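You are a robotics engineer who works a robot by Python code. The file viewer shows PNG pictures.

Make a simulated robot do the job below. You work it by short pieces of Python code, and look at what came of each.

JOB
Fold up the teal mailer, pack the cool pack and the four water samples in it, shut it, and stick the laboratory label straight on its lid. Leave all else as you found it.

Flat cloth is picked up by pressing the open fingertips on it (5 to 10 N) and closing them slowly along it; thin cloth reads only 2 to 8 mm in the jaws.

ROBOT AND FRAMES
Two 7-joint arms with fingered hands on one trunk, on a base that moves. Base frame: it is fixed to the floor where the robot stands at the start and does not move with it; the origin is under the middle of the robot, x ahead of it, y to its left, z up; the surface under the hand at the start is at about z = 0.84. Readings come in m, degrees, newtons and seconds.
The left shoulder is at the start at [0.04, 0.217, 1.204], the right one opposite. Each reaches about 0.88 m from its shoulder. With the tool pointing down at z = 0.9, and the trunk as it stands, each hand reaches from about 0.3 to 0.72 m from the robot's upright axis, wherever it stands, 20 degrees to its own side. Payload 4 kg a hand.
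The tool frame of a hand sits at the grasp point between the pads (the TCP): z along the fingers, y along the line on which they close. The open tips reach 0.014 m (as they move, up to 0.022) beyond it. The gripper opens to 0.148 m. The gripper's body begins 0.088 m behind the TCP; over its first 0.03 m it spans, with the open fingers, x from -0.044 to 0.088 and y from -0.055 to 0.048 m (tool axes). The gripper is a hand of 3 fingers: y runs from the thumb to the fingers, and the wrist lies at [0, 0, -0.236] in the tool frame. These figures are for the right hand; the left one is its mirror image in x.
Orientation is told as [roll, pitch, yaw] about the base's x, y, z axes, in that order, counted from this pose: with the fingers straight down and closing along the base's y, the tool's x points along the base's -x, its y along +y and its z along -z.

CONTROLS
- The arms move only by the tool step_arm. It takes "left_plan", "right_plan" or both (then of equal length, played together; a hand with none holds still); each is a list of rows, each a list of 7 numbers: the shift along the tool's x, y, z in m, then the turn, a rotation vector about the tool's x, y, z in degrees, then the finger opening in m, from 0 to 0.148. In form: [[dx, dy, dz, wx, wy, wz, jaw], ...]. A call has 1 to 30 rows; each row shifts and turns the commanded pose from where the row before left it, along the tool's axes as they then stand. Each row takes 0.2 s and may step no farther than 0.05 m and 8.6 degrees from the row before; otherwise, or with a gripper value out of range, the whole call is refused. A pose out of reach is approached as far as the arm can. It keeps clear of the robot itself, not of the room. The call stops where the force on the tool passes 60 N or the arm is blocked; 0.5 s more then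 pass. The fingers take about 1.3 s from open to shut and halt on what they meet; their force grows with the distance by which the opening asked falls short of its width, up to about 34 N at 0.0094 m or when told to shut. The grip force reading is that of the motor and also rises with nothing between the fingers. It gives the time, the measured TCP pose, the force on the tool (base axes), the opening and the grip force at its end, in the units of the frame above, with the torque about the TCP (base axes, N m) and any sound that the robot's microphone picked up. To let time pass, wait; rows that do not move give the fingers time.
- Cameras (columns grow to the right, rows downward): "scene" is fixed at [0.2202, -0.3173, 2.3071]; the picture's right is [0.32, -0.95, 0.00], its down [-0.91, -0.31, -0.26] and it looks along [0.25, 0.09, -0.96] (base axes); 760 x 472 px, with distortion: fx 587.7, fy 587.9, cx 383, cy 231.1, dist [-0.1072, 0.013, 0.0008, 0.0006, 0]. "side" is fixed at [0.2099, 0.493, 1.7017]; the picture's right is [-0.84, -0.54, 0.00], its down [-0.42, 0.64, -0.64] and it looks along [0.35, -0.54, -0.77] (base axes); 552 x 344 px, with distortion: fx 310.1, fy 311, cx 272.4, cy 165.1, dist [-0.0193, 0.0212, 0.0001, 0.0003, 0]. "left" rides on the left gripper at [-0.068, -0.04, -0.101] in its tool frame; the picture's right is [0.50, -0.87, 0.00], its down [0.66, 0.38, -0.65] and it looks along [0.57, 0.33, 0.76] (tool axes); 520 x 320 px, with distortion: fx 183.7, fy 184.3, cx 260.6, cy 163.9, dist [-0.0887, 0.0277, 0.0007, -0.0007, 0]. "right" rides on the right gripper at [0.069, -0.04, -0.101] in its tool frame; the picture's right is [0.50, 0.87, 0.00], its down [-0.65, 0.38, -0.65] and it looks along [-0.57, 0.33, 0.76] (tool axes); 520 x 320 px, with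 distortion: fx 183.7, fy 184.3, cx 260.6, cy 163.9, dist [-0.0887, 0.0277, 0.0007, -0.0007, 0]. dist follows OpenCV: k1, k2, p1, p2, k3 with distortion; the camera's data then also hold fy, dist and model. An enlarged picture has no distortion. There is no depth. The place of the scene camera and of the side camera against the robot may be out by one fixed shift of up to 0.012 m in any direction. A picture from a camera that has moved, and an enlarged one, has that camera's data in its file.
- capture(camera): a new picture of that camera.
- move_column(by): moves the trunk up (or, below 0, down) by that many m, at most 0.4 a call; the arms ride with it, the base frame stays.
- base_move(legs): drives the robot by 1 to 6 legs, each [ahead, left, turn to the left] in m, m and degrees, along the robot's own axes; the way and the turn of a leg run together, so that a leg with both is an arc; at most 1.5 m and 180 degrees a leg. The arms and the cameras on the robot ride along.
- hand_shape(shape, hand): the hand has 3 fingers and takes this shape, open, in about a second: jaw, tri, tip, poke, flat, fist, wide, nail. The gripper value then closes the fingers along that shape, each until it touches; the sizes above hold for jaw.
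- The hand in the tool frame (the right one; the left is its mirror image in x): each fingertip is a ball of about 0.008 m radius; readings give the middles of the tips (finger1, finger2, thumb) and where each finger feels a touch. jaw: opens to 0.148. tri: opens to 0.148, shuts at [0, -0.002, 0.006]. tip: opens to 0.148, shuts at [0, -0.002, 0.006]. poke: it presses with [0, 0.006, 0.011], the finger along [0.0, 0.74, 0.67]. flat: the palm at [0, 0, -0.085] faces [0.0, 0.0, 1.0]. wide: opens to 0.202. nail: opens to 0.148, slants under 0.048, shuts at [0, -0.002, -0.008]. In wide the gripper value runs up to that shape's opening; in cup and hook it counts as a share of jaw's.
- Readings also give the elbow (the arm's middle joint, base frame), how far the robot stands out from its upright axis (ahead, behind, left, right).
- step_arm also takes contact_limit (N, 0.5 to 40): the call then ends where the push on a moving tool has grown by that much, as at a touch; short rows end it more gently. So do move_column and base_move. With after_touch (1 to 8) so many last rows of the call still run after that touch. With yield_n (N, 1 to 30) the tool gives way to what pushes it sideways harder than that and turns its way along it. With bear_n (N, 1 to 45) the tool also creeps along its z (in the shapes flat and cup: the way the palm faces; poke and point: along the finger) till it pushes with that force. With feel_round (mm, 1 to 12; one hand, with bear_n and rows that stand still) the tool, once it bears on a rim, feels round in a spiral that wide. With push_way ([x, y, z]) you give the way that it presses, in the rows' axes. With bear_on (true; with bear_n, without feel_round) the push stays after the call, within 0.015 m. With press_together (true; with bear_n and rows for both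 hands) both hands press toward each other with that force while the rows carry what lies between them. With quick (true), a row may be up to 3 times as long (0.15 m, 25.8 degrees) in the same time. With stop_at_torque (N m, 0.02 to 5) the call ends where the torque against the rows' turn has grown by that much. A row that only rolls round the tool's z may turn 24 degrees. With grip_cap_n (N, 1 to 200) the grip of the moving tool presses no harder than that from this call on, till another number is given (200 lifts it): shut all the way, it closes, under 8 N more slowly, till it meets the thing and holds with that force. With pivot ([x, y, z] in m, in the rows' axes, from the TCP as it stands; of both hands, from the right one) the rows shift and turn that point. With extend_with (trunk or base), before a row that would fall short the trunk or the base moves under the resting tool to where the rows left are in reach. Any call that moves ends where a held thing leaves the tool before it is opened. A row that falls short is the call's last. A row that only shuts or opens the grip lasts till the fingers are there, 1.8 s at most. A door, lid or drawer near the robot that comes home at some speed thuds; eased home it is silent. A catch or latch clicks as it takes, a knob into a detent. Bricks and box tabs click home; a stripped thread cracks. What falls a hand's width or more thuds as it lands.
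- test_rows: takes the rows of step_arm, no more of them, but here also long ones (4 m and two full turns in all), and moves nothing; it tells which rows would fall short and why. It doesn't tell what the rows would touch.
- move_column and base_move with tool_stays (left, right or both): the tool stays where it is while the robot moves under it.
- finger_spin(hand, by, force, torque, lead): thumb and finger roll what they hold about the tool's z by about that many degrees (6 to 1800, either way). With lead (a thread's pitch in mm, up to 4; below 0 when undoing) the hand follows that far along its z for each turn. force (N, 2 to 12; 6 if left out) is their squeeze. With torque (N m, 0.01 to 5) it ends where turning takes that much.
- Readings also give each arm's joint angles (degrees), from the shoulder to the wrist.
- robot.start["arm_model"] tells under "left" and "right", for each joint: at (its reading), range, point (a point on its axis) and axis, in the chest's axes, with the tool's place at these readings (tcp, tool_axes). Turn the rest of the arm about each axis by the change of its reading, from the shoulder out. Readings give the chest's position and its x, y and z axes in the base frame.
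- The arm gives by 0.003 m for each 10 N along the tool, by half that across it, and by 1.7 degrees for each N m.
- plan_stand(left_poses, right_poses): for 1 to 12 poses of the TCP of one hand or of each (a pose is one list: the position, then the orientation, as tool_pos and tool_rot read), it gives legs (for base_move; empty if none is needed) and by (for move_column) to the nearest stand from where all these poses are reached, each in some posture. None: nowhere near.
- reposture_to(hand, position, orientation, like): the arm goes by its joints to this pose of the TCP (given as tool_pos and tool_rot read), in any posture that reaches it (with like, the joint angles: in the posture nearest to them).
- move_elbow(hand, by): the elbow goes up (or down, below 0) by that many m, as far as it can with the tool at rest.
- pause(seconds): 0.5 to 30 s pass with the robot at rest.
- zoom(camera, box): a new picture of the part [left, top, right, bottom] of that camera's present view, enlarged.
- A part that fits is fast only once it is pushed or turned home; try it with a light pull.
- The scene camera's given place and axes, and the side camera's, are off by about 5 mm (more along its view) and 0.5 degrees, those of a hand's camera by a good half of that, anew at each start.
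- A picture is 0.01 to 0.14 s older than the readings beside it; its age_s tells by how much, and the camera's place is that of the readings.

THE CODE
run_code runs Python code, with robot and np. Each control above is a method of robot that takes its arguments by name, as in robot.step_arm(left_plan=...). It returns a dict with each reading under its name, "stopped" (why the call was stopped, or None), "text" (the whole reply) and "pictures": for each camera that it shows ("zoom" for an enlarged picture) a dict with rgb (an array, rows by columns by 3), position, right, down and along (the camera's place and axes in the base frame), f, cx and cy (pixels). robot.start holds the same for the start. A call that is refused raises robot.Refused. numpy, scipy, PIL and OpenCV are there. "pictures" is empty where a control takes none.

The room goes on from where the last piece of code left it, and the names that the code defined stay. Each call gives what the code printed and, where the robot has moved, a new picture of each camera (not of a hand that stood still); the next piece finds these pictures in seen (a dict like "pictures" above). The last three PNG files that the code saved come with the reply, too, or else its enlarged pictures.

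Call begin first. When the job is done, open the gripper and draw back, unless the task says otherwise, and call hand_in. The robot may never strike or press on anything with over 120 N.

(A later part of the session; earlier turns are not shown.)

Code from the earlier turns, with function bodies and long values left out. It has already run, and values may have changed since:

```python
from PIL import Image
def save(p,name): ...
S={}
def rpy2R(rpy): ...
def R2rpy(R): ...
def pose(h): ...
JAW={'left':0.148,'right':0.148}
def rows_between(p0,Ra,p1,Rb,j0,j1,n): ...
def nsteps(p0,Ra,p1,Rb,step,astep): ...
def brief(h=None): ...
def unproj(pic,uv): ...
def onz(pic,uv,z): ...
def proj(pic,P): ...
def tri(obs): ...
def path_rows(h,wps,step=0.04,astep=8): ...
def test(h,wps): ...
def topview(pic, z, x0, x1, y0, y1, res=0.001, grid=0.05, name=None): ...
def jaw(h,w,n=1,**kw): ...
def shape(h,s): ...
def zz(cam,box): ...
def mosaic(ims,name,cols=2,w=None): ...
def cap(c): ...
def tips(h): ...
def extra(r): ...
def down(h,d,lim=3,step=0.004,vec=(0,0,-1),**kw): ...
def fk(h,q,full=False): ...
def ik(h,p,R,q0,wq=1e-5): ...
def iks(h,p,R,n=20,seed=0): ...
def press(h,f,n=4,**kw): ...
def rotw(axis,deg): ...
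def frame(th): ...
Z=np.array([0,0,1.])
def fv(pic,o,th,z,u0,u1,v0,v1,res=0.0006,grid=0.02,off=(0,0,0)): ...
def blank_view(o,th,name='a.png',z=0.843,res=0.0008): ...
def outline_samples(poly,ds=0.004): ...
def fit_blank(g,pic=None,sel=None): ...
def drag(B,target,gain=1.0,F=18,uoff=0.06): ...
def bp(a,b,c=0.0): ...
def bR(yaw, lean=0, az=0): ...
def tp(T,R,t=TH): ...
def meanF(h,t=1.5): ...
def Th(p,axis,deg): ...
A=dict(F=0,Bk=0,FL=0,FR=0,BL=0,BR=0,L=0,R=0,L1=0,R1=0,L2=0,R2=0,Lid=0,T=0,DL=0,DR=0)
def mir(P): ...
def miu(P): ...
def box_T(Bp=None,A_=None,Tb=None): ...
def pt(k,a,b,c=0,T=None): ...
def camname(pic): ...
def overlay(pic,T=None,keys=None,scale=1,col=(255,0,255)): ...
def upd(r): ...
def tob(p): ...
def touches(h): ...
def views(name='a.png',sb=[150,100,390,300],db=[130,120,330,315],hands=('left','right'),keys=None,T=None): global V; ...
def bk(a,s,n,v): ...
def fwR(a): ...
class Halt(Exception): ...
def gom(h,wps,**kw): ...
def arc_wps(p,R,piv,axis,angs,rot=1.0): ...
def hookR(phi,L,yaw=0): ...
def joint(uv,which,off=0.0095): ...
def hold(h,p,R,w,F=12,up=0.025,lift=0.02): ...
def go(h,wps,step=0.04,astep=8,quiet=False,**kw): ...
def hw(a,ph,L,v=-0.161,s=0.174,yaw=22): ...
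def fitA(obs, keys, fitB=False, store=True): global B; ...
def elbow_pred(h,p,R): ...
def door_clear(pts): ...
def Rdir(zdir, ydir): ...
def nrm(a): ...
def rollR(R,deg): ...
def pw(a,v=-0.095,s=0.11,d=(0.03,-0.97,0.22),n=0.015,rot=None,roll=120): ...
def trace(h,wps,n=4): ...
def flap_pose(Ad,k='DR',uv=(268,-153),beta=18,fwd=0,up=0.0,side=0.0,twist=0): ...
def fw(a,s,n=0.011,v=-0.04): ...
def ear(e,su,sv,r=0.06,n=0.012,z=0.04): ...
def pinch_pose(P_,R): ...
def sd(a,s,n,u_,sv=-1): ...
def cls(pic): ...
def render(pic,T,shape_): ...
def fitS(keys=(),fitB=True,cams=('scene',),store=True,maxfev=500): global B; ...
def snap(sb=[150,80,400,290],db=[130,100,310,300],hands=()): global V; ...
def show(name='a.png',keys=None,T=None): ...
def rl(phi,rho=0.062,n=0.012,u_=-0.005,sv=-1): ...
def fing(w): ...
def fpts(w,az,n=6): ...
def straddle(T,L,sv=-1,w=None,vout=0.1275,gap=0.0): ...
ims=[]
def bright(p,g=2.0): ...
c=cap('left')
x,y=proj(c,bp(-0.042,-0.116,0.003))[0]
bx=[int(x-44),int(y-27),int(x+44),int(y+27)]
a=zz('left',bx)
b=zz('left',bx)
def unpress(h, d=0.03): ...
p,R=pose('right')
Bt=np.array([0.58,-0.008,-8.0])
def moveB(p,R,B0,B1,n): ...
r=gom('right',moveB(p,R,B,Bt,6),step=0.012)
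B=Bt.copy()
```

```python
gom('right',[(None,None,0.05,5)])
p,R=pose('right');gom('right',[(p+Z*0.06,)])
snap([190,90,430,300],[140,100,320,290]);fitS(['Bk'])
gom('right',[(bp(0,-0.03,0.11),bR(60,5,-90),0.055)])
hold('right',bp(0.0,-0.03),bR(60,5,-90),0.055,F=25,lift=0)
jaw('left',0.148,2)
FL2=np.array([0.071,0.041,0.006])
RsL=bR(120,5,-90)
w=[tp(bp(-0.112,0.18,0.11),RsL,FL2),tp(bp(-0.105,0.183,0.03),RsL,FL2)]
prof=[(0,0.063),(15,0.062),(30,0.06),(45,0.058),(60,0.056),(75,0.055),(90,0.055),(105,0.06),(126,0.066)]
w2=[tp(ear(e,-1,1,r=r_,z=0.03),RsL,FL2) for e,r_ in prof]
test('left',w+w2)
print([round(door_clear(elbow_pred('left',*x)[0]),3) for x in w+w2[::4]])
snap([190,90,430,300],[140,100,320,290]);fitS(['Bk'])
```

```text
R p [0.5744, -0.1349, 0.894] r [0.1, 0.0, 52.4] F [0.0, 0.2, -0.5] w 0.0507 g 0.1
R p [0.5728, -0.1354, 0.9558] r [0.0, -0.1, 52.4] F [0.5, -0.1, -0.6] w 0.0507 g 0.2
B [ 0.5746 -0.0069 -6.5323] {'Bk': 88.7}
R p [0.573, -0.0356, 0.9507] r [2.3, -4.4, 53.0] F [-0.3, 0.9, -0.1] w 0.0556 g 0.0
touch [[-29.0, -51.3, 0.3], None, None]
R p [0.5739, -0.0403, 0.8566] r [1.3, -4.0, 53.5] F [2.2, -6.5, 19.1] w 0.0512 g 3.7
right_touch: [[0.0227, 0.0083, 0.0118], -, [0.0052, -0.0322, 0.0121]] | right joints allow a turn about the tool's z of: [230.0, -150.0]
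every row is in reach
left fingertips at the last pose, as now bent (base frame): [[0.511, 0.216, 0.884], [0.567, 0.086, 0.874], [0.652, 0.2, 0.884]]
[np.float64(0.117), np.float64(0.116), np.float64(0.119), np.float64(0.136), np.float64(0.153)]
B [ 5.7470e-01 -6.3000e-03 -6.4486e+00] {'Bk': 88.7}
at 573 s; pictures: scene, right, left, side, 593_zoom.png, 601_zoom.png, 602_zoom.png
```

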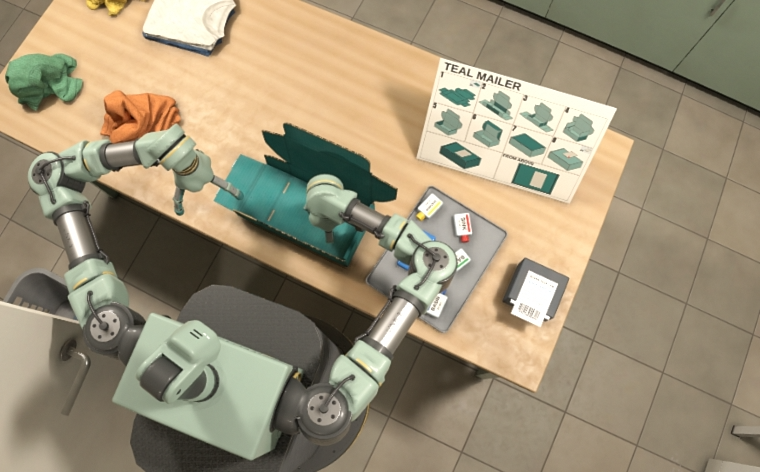

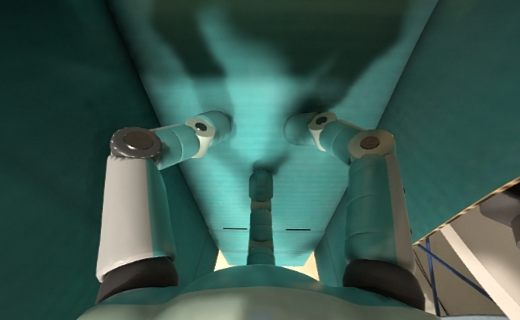

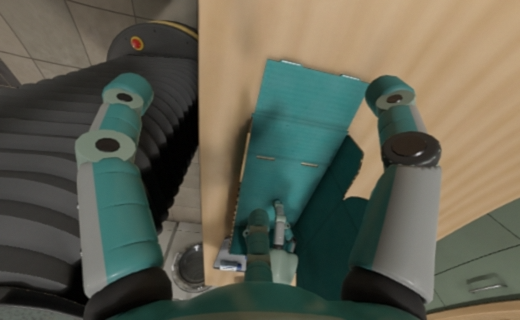

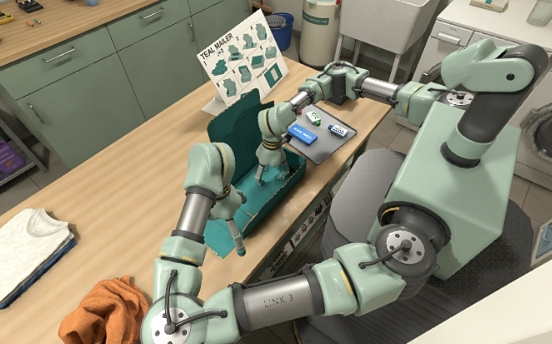

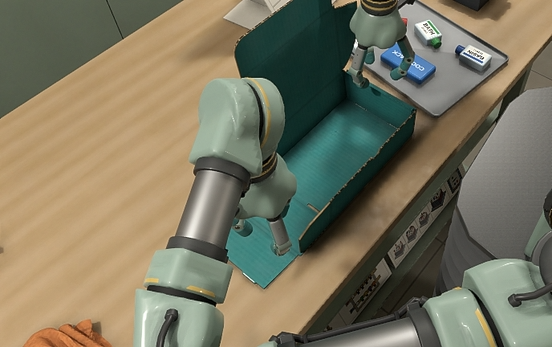

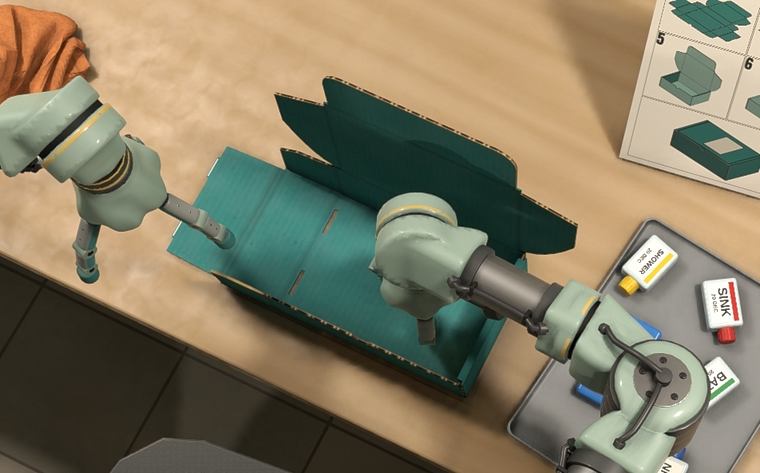

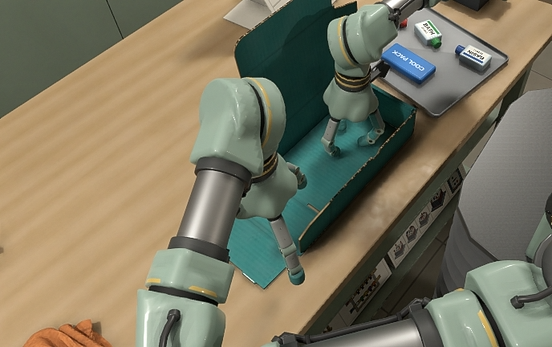

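```python
press('right',25,bear_on=True)
gom('left',w[:1]);gom('left',w[1:],step=0.015,contact_limit=3)
gom('left',w2,step=0.008,contact_limit=6);print(touches('left'),tob(tips('left'))[1])
gom('left',[tp(ear(e,-1,1,r=0.066,z=0.03),RsL,FL2) for e in(105,90,75)]+[tp(bp(0.0,0.17,0.05),RsL,FL2),tp(bp(0.0,0.225,0.11),RsL,FL2)],step=0.012)
A['FL']=88
snap([190,90,430,300],[140,100,320,290]);fitS(['Bk'])
RsL=bR(125,5,-90)
w=[tp(bp(0.105,0.225,0.10),RsL,FL2),tp(bp(0.105,0.215,0.04),RsL,FL2),tp(bp(0.105,0.184,0.032),RsL,FL2)]
w2=[tp(ear(e,1,1,r=r_,z=0.03),RsL,FL2) for e,r_ in prof]
gom('left',w[:1]);gom('left',w[1:],step=0.015,contact_limit=3)
gom('left',w2,step=0.008,contact_limit=6);print(touches('left'),tob(tips('left'))[1])
gom('left',[tp(ear(e,1,1,r=0.066,z=0.03),RsL,FL2) for e in(105,90,75)]+[tp(bp(0.0,0.165,0.08),RsL,FL2),tp(bp(0.0,0.22,0.12),RsL,FL2)],step=0.012)
A['BL']=88
snap([190,90,430,300],[140,100,320,290],hands=('left','right'));fitS(['Bk']);V['scene']=zz('scene',[205,130,335,245]);show(keys=['F','Bk','FL','BL','base','L','L2'])
```

```text
R p [0.5735, -0.0398, 0.8562] r [1.0, -4.3, 53.3] F [0.8, -5.7, 25.2] w 0.0532 g 0.7
right_touch: [[0.0241, 0.0076, 0.0125], -, [0.0052, -0.0344, 0.0129]] | right joints allow a turn about the tool's z of: [230.0, -160.0]
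L p [0.4943, 0.2648, 0.9673] r [-2.3, -4.3, 113.4] F [-0.2, 0.0, -0.7] w 0.146 g 0.0
L p [0.5008, 0.2696, 0.8839] r [-2.7, -4.4, 113.5] F [0.0, 0.2, 0.4] w 0.146 g 0.2
L p [0.5749, 0.1659, 0.8888] r [-2.7, -4.5, 113.8] F [-1.2, 0.5, -0.6] w 0.1462 g 0.0
[None, [-23.6, 82.1, 34.0], None] [-19.   90.   32.3]
L p [0.6091, 0.2997, 0.9643] r [-2.4, -4.4, 113.4] F [-0.6, 0.5, -0.3] w 0.1462 g 0.0
B [ 5.7460e-01 -6.4000e-03 -6.4644e+00] {'Bk': 88.7}
L p [0.7072, 0.2853, 0.9566] r [-2.6, -4.1, 118.7] F [0.5, -0.8, 0.2] w 0.1462 g 0.1
L p [0.7019, 0.2458, 0.8877] r [-3.1, -4.0, 118.7] F [-0.7, -0.4, 1.0] w 0.1462 g 0.1
L p [0.6045, 0.1643, 0.8871] r [-2.7, -4.1, 118.7] F [-0.4, 0.8, -0.5] w 0.1462 g 0.1
[None, [23.0, 84.3, 33.6], None] [16.8 91.5 31.8]
L p [0.6018, 0.2932, 0.9766] r [-3.3, -3.9, 118.6] F [-0.1, -0.4, 0.7] w 0.1462 g 0.3
B [ 5.7450e-01 -6.3000e-03 -6.3249e+00] {'Bk': 88.7}
at 606 s; pictures: scene, left, side, a.png
```

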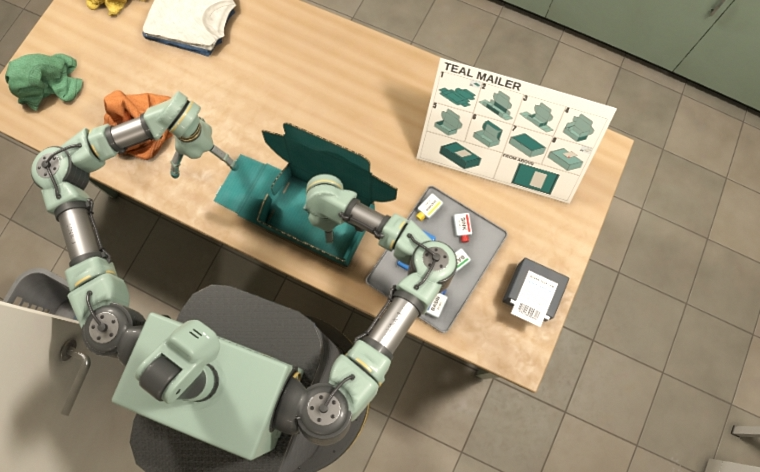

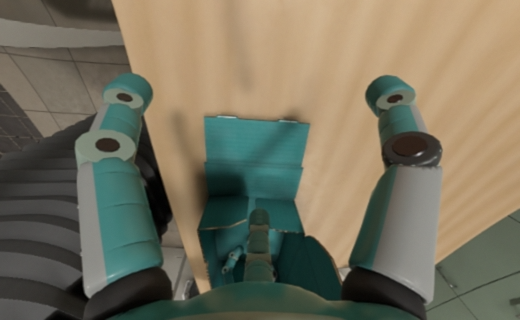

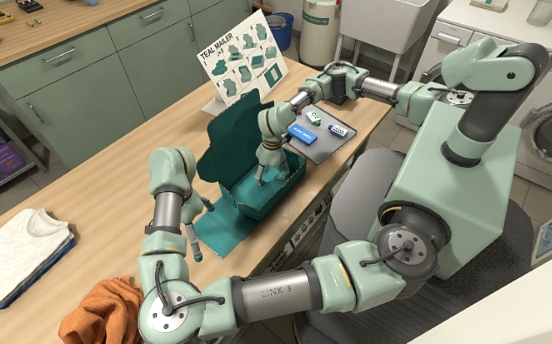

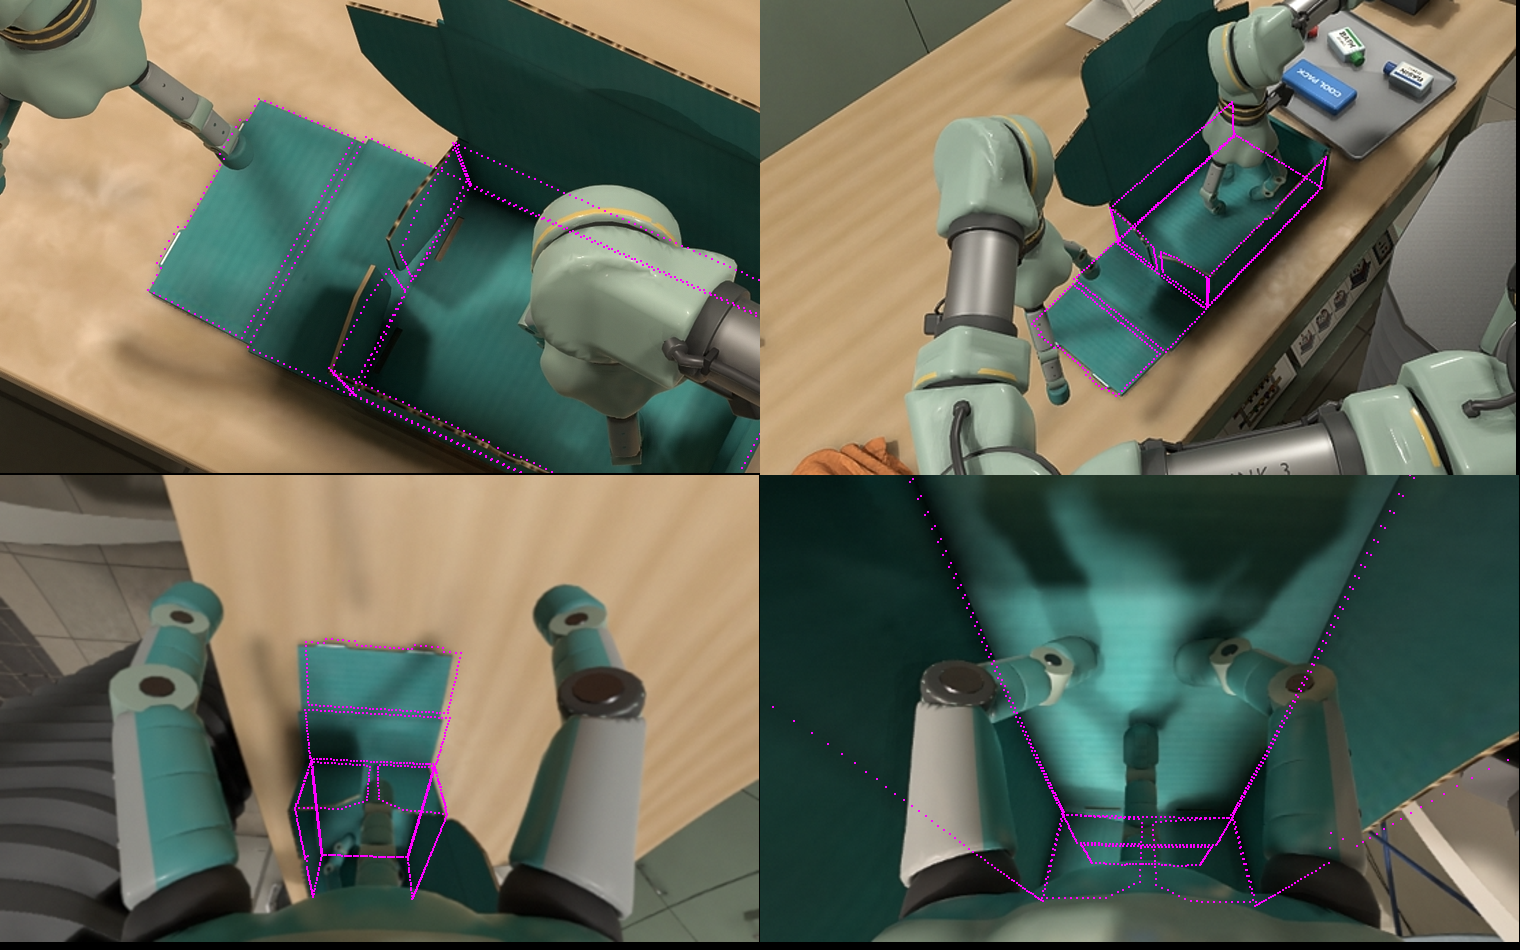

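```python
for su,Rq,em in[(-1,bR(120,5,-90),137),(1,bR(125,5,-90),135)]:
    gom('left',[tp(ear(66,su,1,r=0.058,z=0.10),Rq,FL2)],quiet=True)
    gom('left',[tp(ear(66,su,1,r=0.058,z=0.03),Rq,FL2)],step=0.02,contact_limit=3,quiet=True)
    gom('left',[tp(ear(e,su,1,r=r_,z=0.03),Rq,FL2) for e,r_ in[(80,0.055),(95,0.055),(110,0.058),(125,0.063),(em,0.066)]],step=0.008,contact_limit=6)
    print(touches('left'))
    gom('left',[tp(ear(e,su,1,r=0.066,z=0.03),Rq,FL2) for e in(120,105,90,75)]+[tp(bp(0.0,0.165,0.10),Rq,FL2)],step=0.012,quiet=True)
gom('left',[tp(bp(0.0,0.25,0.12),Rq,FL2)])
A['BL']=90;A['FL']=90
snap([190,90,430,300],[140,100,320,290],hands=('left','right'));fitS(['Bk']);V['scene']=zz('scene',[205,130,335,245]);show(keys=['F','Bk','FL','BL','base','L','L2'])
```

```text
L p [0.5696, 0.1556, 0.8858] r [-2.7, -4.1, 114.0] F [0.6, -0.1, 0.5] w 0.1462 g 0.1
[None, [-27.4, 71.9, 32.8], None]
L p [0.6097, 0.1535, 0.8851] r [-2.7, -3.9, 118.4] F [0.0, -0.3, -0.3] w 0.1462 g 0.0
[None, [29.1, 75.3, 30.8], None]
L p [0.6057, 0.3228, 0.9757] r [-2.7, -4.0, 118.8] F [-0.7, 0.8, 0.6] w 0.1456 g 0.0
B [ 5.7440e-01 -6.3000e-03 -6.3223e+00] {'Bk': 88.7}
at 629 s; pictures: scene, left, side, a.png
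```

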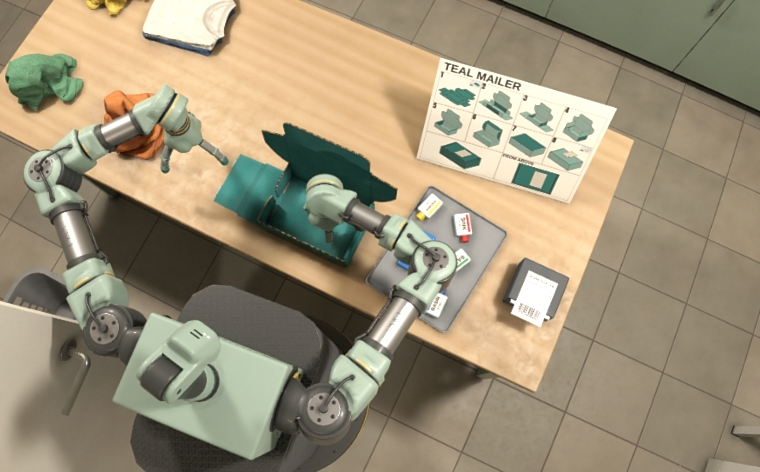

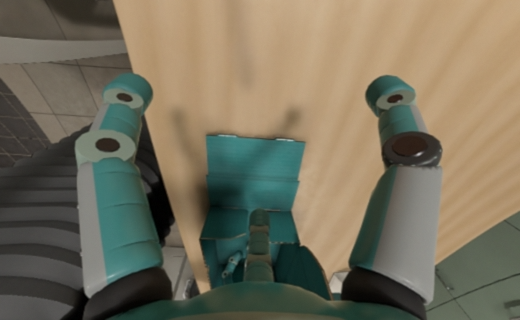

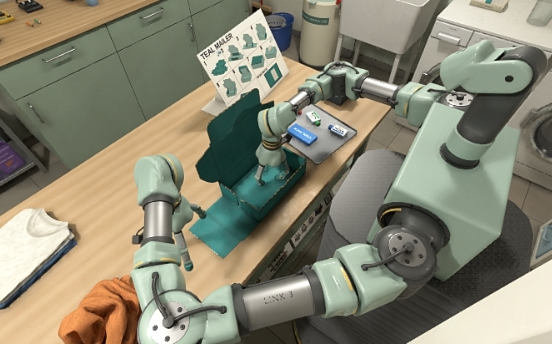

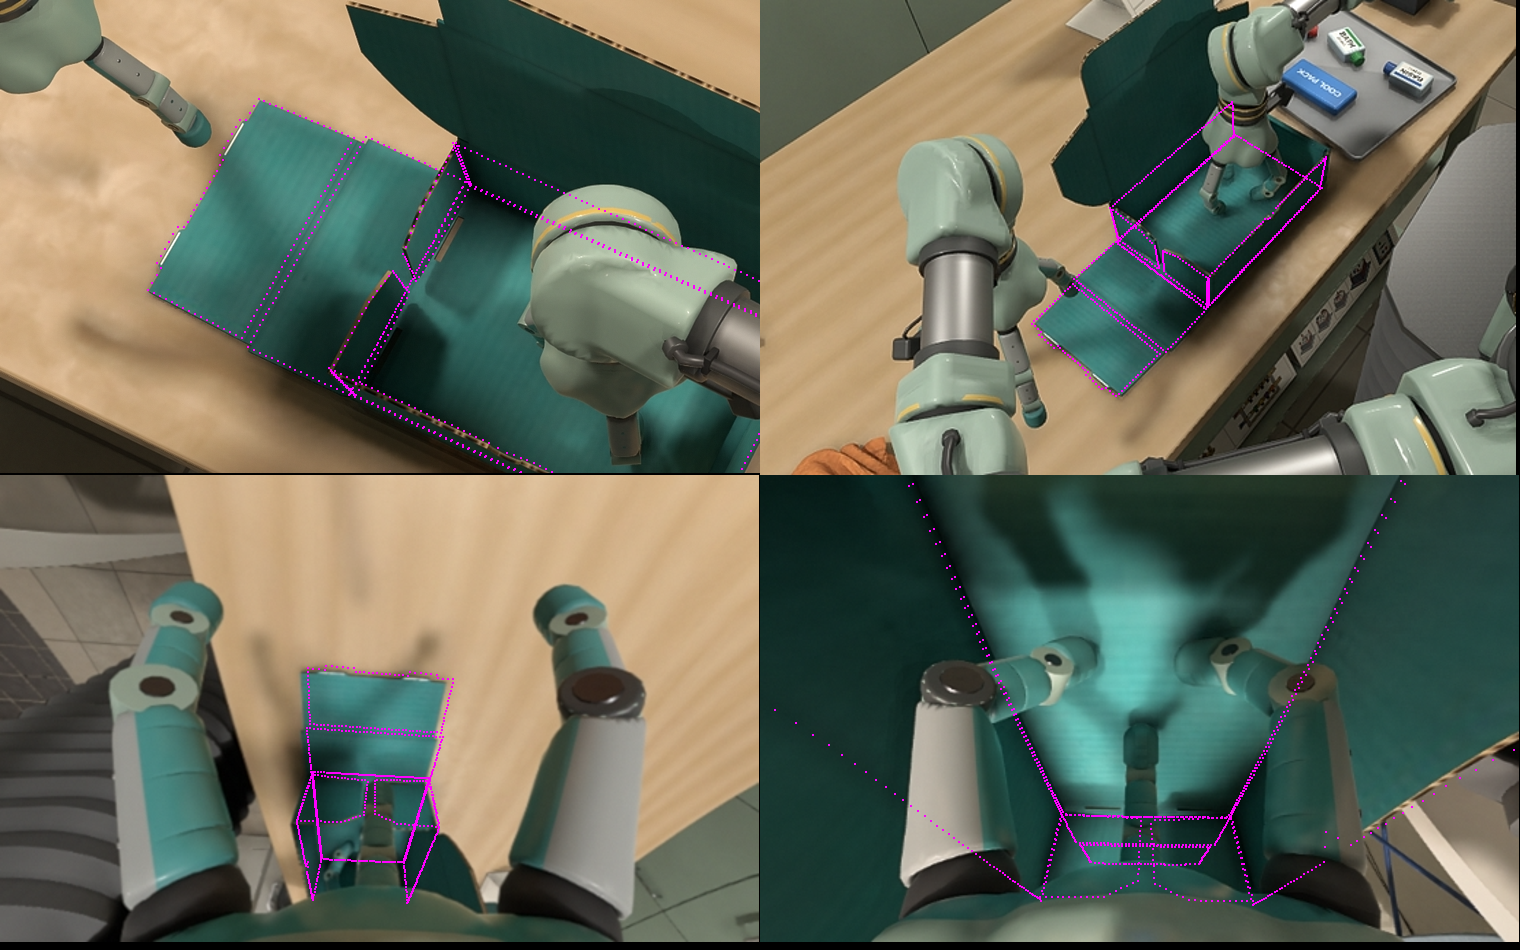

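```python
unpress('right',0.04)
gom('right',[(bp(0,-0.03,0.11),)])
G=pt('F',-137,32,-1.5);Rp=bR(90)
gom('right',[(pinch_pose(G,Rp)+[-0.008,0,0.045],Rp,0.055)])
uu,vv=frame(B[2])
gom('right',[(pinch_pose(G,Rp)-0.008*uu,)],step=0.01,contact_limit=3)
gom('right',[(pinch_pose(G,Rp)-0.003*uu,None,0.025,5)]);jaw('right',0.025,2)
gom('right',[(pinch_pose(G,Rp),None,0.012,4)])
jaw('right',0.0,1,grip_cap_n=18);brief('right');print(touches('right'))
shape('left','poke');print(S['left_fingertips'])
RhL=bR(180,22,90)
w=[tp(bp(-0.05,0.31,0.10),RhL),tp(bp(-0.05,0.305,0.02),RhL)]
test('left',w);print([round(door_clear(elbow_pred('left',*x)[0]),3) for x in w], [elbow_pred('left',*x)[1].round() for x in w])
snap([190,90,430,300],[140,100,320,290]);fitS(['Bk']);show()
```

```text
STOPPED stopped in row 2 (right hand): the held thing left the tool; the commanded pose is now the measured one
R p [0.5679, -0.0348, 0.9534] r [2.5, -4.4, 53.7] F [-0.6, 0.3, 0.0] w 0.0558 g 0.0
R p [0.4865, 0.0335, 0.9506] r [0.1, 0.2, 83.4] F [0.0, 0.5, 0.8] w 0.0558 g 0.1
R p [0.4879, 0.0362, 0.9053] r [0.1, 0.3, 83.6] F [0.1, 0.0, 0.1] w 0.0558 g 0.0
R p [0.4899, 0.0342, 0.905] r [0.1, 0.3, 83.6] F [-0.1, 0.3, -0.2] w 0.0249 g 0.1
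R p [0.4924, 0.0368, 0.9048] r [0.1, 0.3, 83.6] F [-0.3, -0.1, 0.2] w 0.0131 g 8.4
R p [0.4925, 0.0368, 0.9048] r [0.1, 0.3, 83.6] F [0.5, -0.6, 0.8] w 0.0122 g 17.9
[None, None, [-81.6, 33.8, 57.4]]
[[-0.0148, 0.0075, -0.0306], [0.0149, 0.0084, -0.0311], [0.0, 0.0027, 0.005]]
every row is in reach
left fingertips at the last pose, as now bent (base frame): [[0.544, 0.313, 0.898], [0.574, 0.31, 0.899], [0.558, 0.303, 0.863]]
[np.float64(0.096), np.float64(0.096)] [array([  72.,   65.,  -68.,  101., -110.,  105.,   85.]), array([  62.,   64.,  -68.,   99., -111.,   94.,   86.])]
B [ 0.5759 -0.0076 -6.4041] {'Bk': 88.3}
at 642 s; pictures: scene, right, left, side, a.png
```

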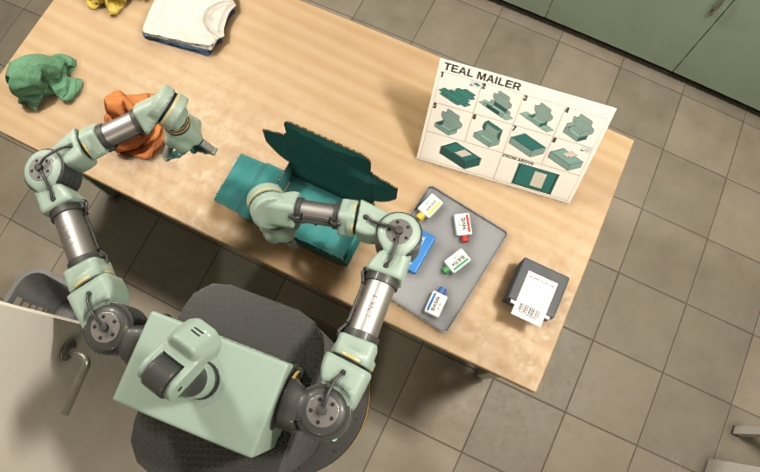

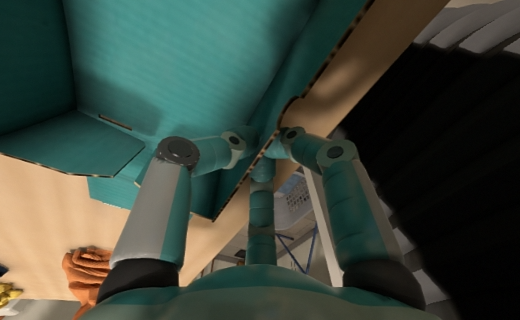

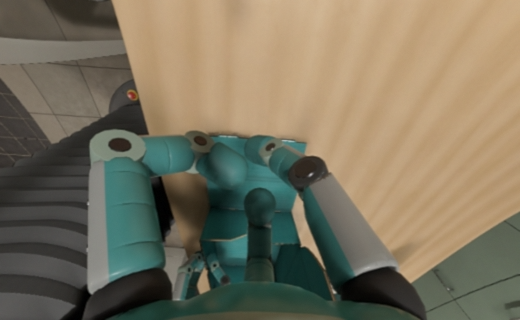

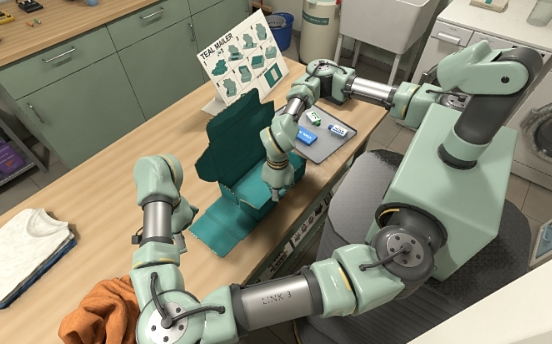

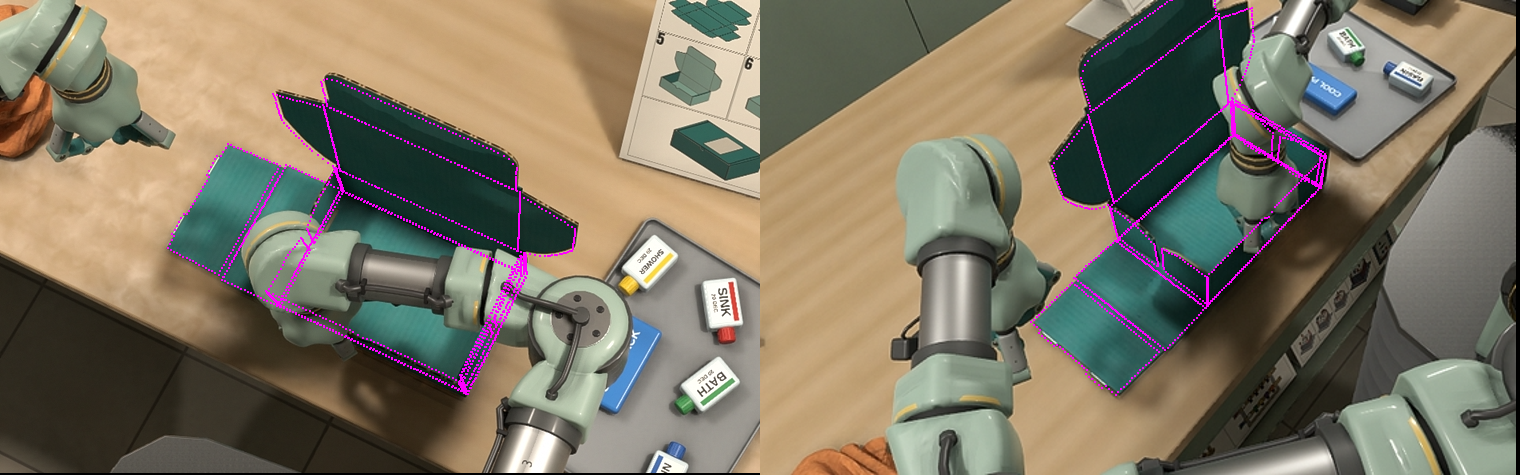

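```python
uu,vv=frame(B[2])
gom('left',w,step=0.03);print(door_clear(fk('left',S['left_joint angles'],True)[2]))
r=go('left',[tp(bp(-0.05,0.305,0.004),RhL)],step=0.003,contact_limit=2.5);print(tob(tips('left')),touches('left'))
zt=tob(tips('left'))[2][2]/1000+0.003
pL,RL=pose('right');piv=bp(0.0795,0,-0.003)
gom('right',arc_wps(pL,RL,piv,vv,[3,6,9,12]),step=0.006)
a=zz('left',[100,60,370,230])
gom('left',[tp(bp(-0.05,0.261,zt),RhL)],step=0.005,contact_limit=3);print(tob(tips('left')),touches('left'))
b=zz('left',[100,60,370,230]);mosaic([a,b],'b.png')
snap([190,90,430,300],[140,100,320,290],hands=('left',));show(T=box_T(Tb=Th((79.5,0),(0,1,0),12)),keys=['L','L2','base','F'])
```

```text
L p [0.5591, 0.3057, 0.868] r [21.9, -0.1, 173.7] F [-0.1, 0.0, -0.2] w 0.0002 g 0.0
0.09526315227887906
STOPPED: stopped in row 7 (left hand): the force on the tool changed by as much as was asked; the commanded pose now lies on the row's line, as far along as the tool got
L p [0.5607, 0.3072, 0.8522] r [22.0, -0.2, 173.6] F [0.5, -0.7, 1.6] w 0.0002 g 0.0
[[-65.8 314.6  42.9]
 [-34.9 315.3  42.7]
 [-50.5 307.9   3.9]] [None, None, [-49.4, 303.5, -4.0]]
R p [0.5096, 0.0342, 0.9395] r [11.8, 0.1, 83.7] F [0.5, 0.8, 0.0] w 0.0111 g 17.8
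L p [0.5576, 0.2641, 0.8534] r [21.7, 0.3, 173.7] F [0.6, 0.4, 1.6] w 0.0002 g 0.0
[[-64.4 271.2  44. ]
 [-33.5 272.   44. ]
 [-48.5 267.4   4. ]] [None, None, [-51.2, 261.7, -3.9]]
at 653 s; pictures: scene, right, left, side, b.png, a.png
```

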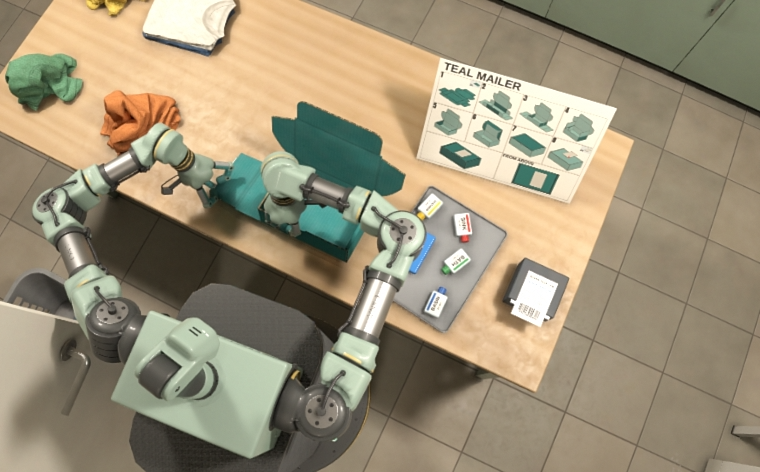

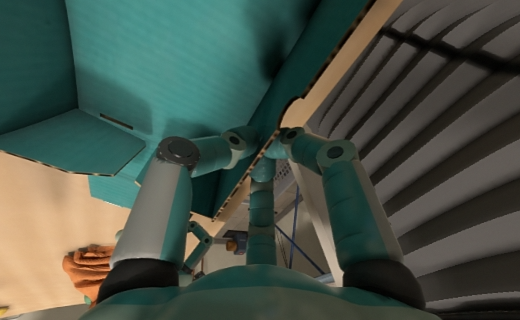

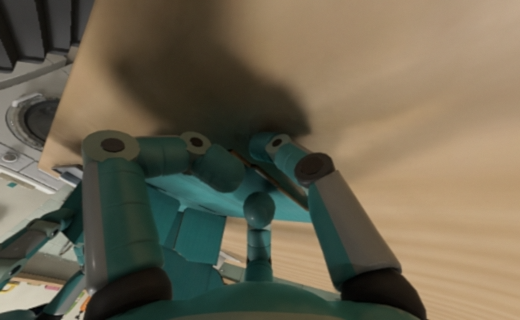

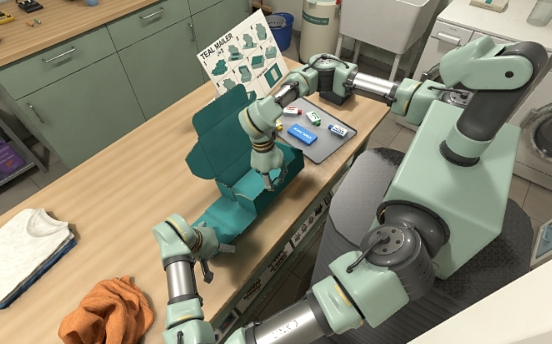

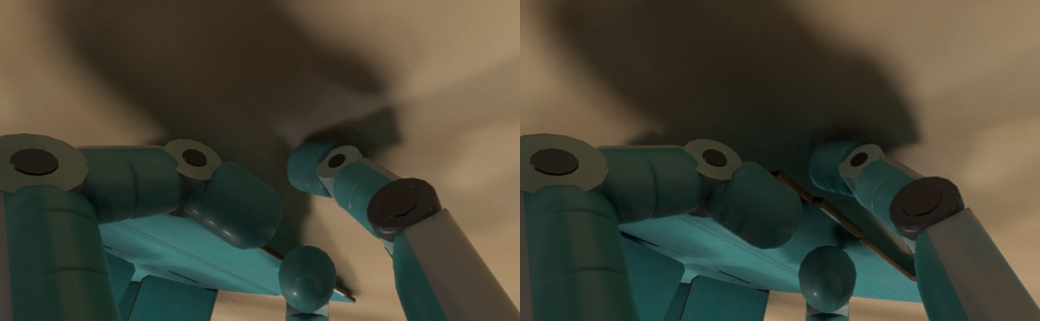

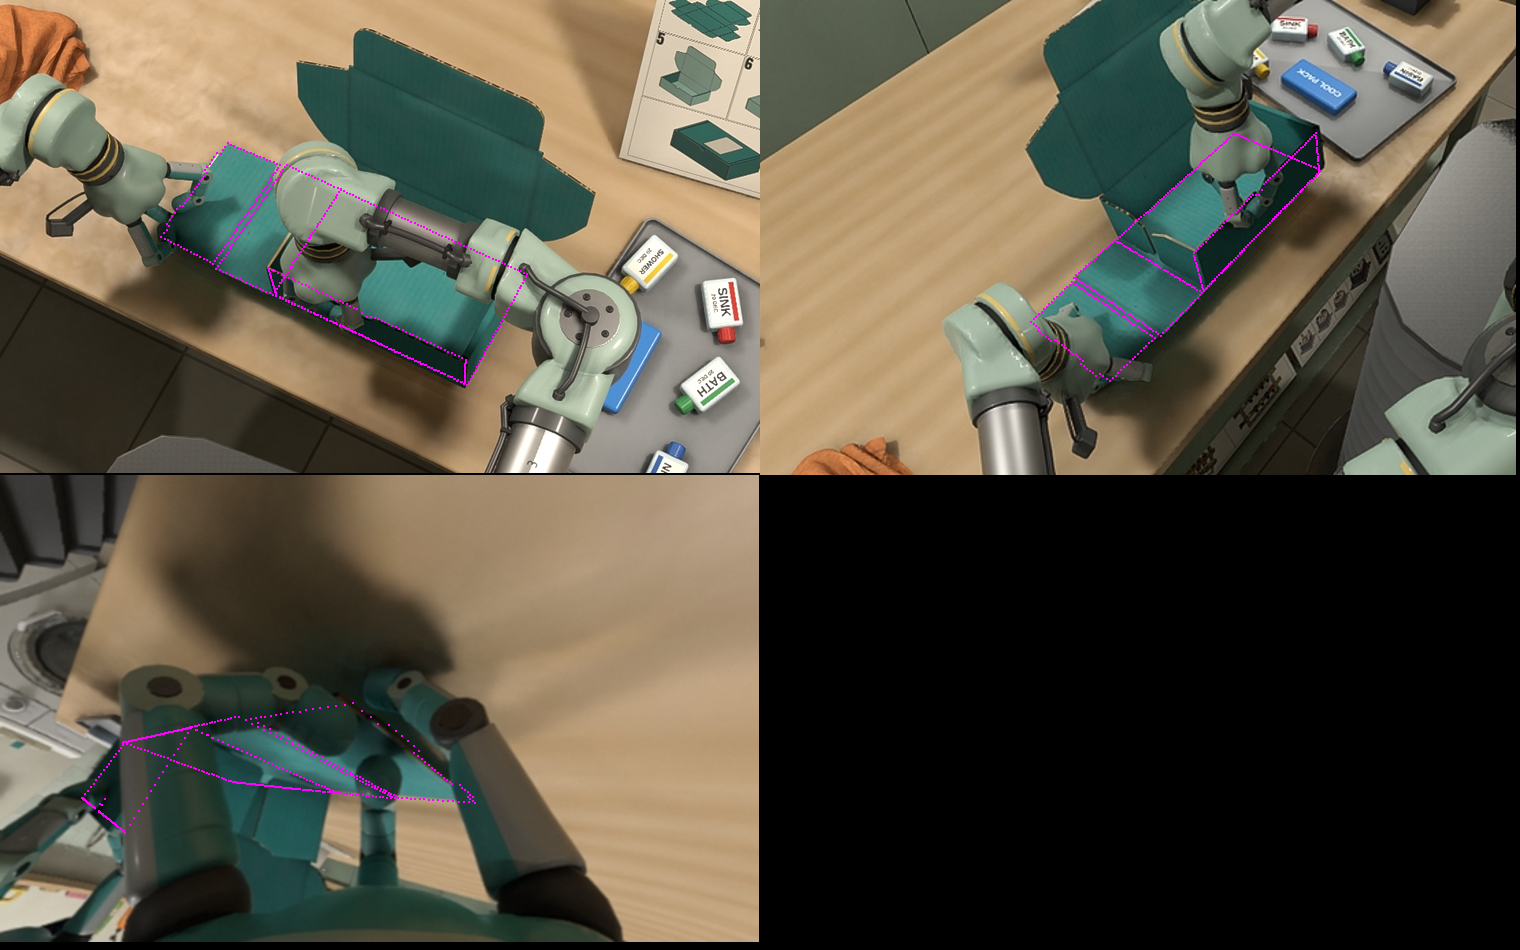

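```python
import inspect
for h in ['left','right']:
    p,R=pose(h); print(h,p,tob(p)); print(tips(h)); print(touches(h))
print(B,A,JAW)
snap([190,90,430,300],[140,100,320,290])
```

```text
left [0.5576 0.2641 0.8534] [-48.5 267.9  10.4]
[[0.5422 0.2691 0.887 ]
 [0.573  0.2665 0.887 ]
 [0.5576 0.2636 0.847 ]]
[None, None, [-51.2, 261.7, -3.9]]
right [0.5099 0.0339 0.94  ] [-70.2  33.8  97. ]
[[0.5049 0.0296 0.939 ]
 [0.5057 0.0397 0.9379]
 [0.5195 0.0323 0.9344]]
[None, None, [-65.8, 33.3, 92.0]]
[ 0.57592102 -0.00756686 -6.40407242] {'F': 87, 'Bk': 88.31024620723886, 'FL': 90, 'FR': 90, 'BL': 90, 'BR': 90, 'L': 0, 'R': 90, 'L1': 0, 'R1': 90, 'L2': 0, 'R2': 90, 'Lid': -3, 'T': 0, 'DL': 0, 'DR': 0} {'left': 0.0002, 'right': 0.0}
at 653 s; pictures: 659_zoom.png, 660_zoom.png
```

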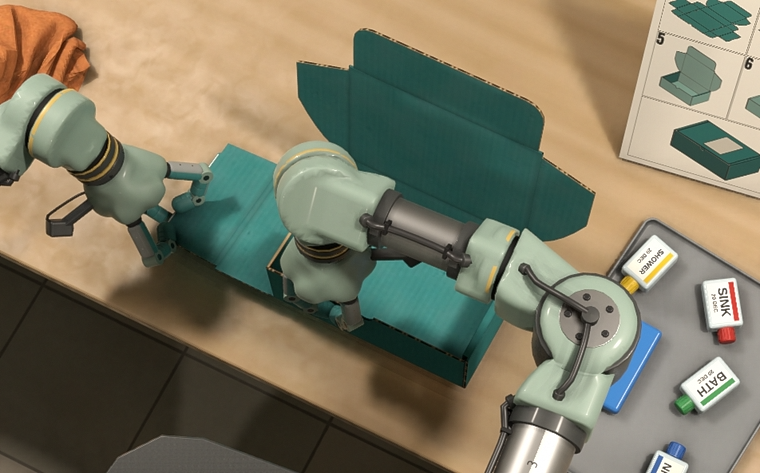

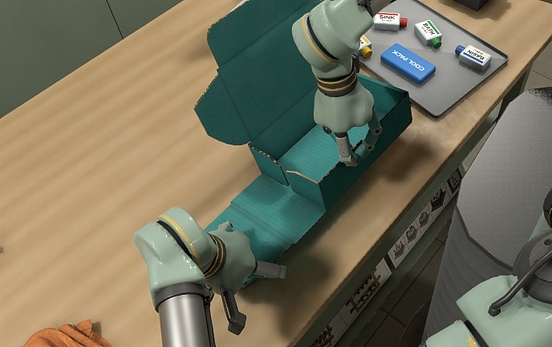

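```python
p,R=pose('left')
uu,vv_=frame(B[2])
gom('left',[(p+Z*0.002,R,None,2),(p+Z*0.002-vv_*0.007,R,None,3)],step=0.004,contact_limit=8)
print(tob(tips('left')),touches('left'))
gom('right',arc_wps(pL,RL,piv,vv,[9,6,3,0.4]),step=0.006)
print(tob(tips('left')),touches('left'),touches('right'))
snap([190,90,430,300],[140,100,320,290],['left'])
show()
```

```text
L p [0.5561, 0.2547, 0.8569] r [21.7, 0.3, 173.7] F [0.6, 0.0, -0.3] w 0.0002 g 0.0
[[-64.8 261.7  47.5]
 [-33.9 262.5  47.5]
 [-49.  256.3   8.8]] []
R p [0.493, 0.0369, 0.9054] r [0.8, 0.4, 83.4] F [-0.3, 0.0, 0.3] w 0.0111 g 17.8
[[-64.8 261.7  47.3]
 [-33.9 262.5  47.3]
 [-49.  256.2   8.6]] [None, None, [-49.6, 275.0, 24.8]] [None, None, [-82.2, 35.4, 57.9]]
at 656 s; pictures: scene, right, left, side, a.png
```

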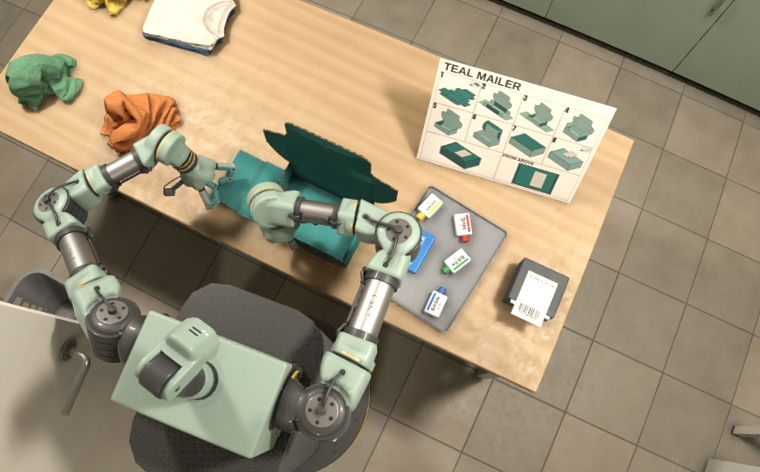

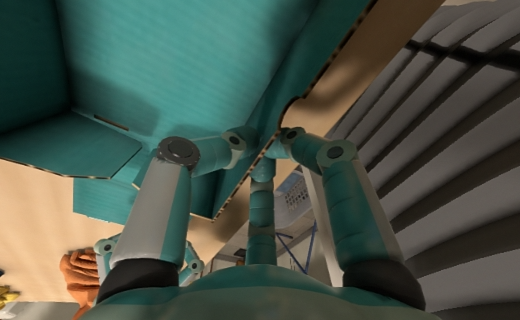

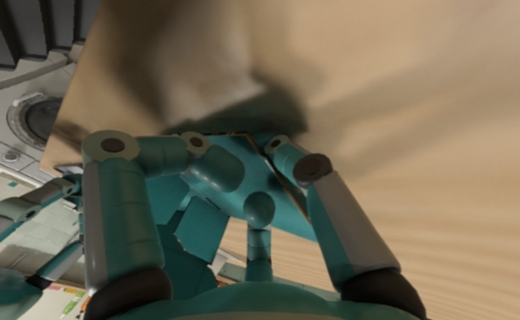

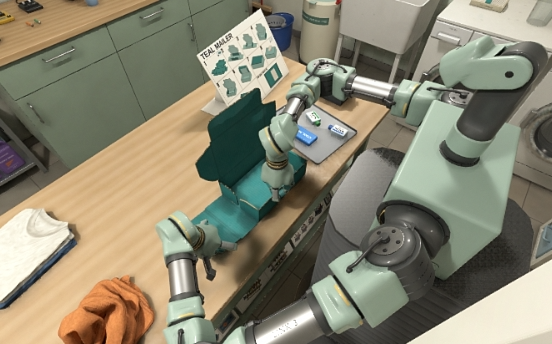

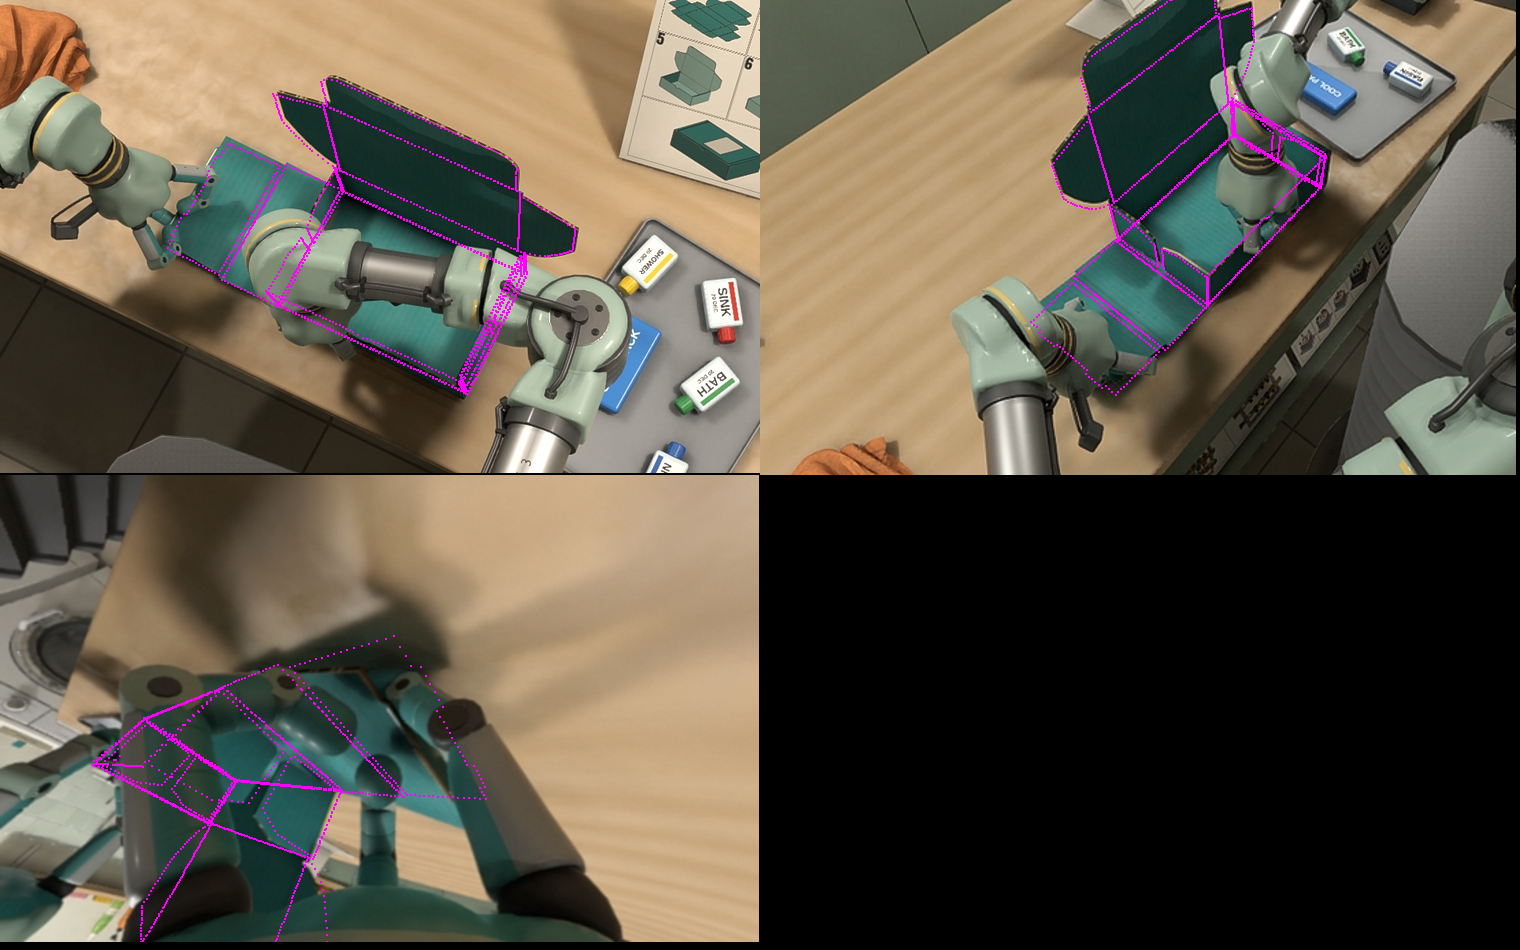

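```python
p,R=pose('right'); uu,vv_=frame(B[2])
gom('right',[(p-uu*0.004,R,0.04,4)])
p,R=pose('right')
gom('right',[(p+Z*0.05,R,0.04)])
print(touches('right'))
test('right',[(bp(0,-0.07,0.11),bR(60,5,-90)),(bp(0,-0.07,0.0),bR(60,5,-90))])
```

```text
R p [0.4879, 0.0377, 0.9052] r [0.8, 0.3, 83.5] F [0.0, 0.1, 0.3] w 0.0401 g 0.0
R p [0.4886, 0.0362, 0.956] r [0.8, 0.3, 83.5] F [-0.5, 0.0, 0.6] w 0.0407 g 0.0
[]
every row is in reach
right fingertips at the last pose, as now bent (base frame): [[0.543, -0.087, 0.836], [0.571, -0.048, 0.839], [0.591, -0.092, 0.835]]
at 659 s; pictures: scene, right, side
```

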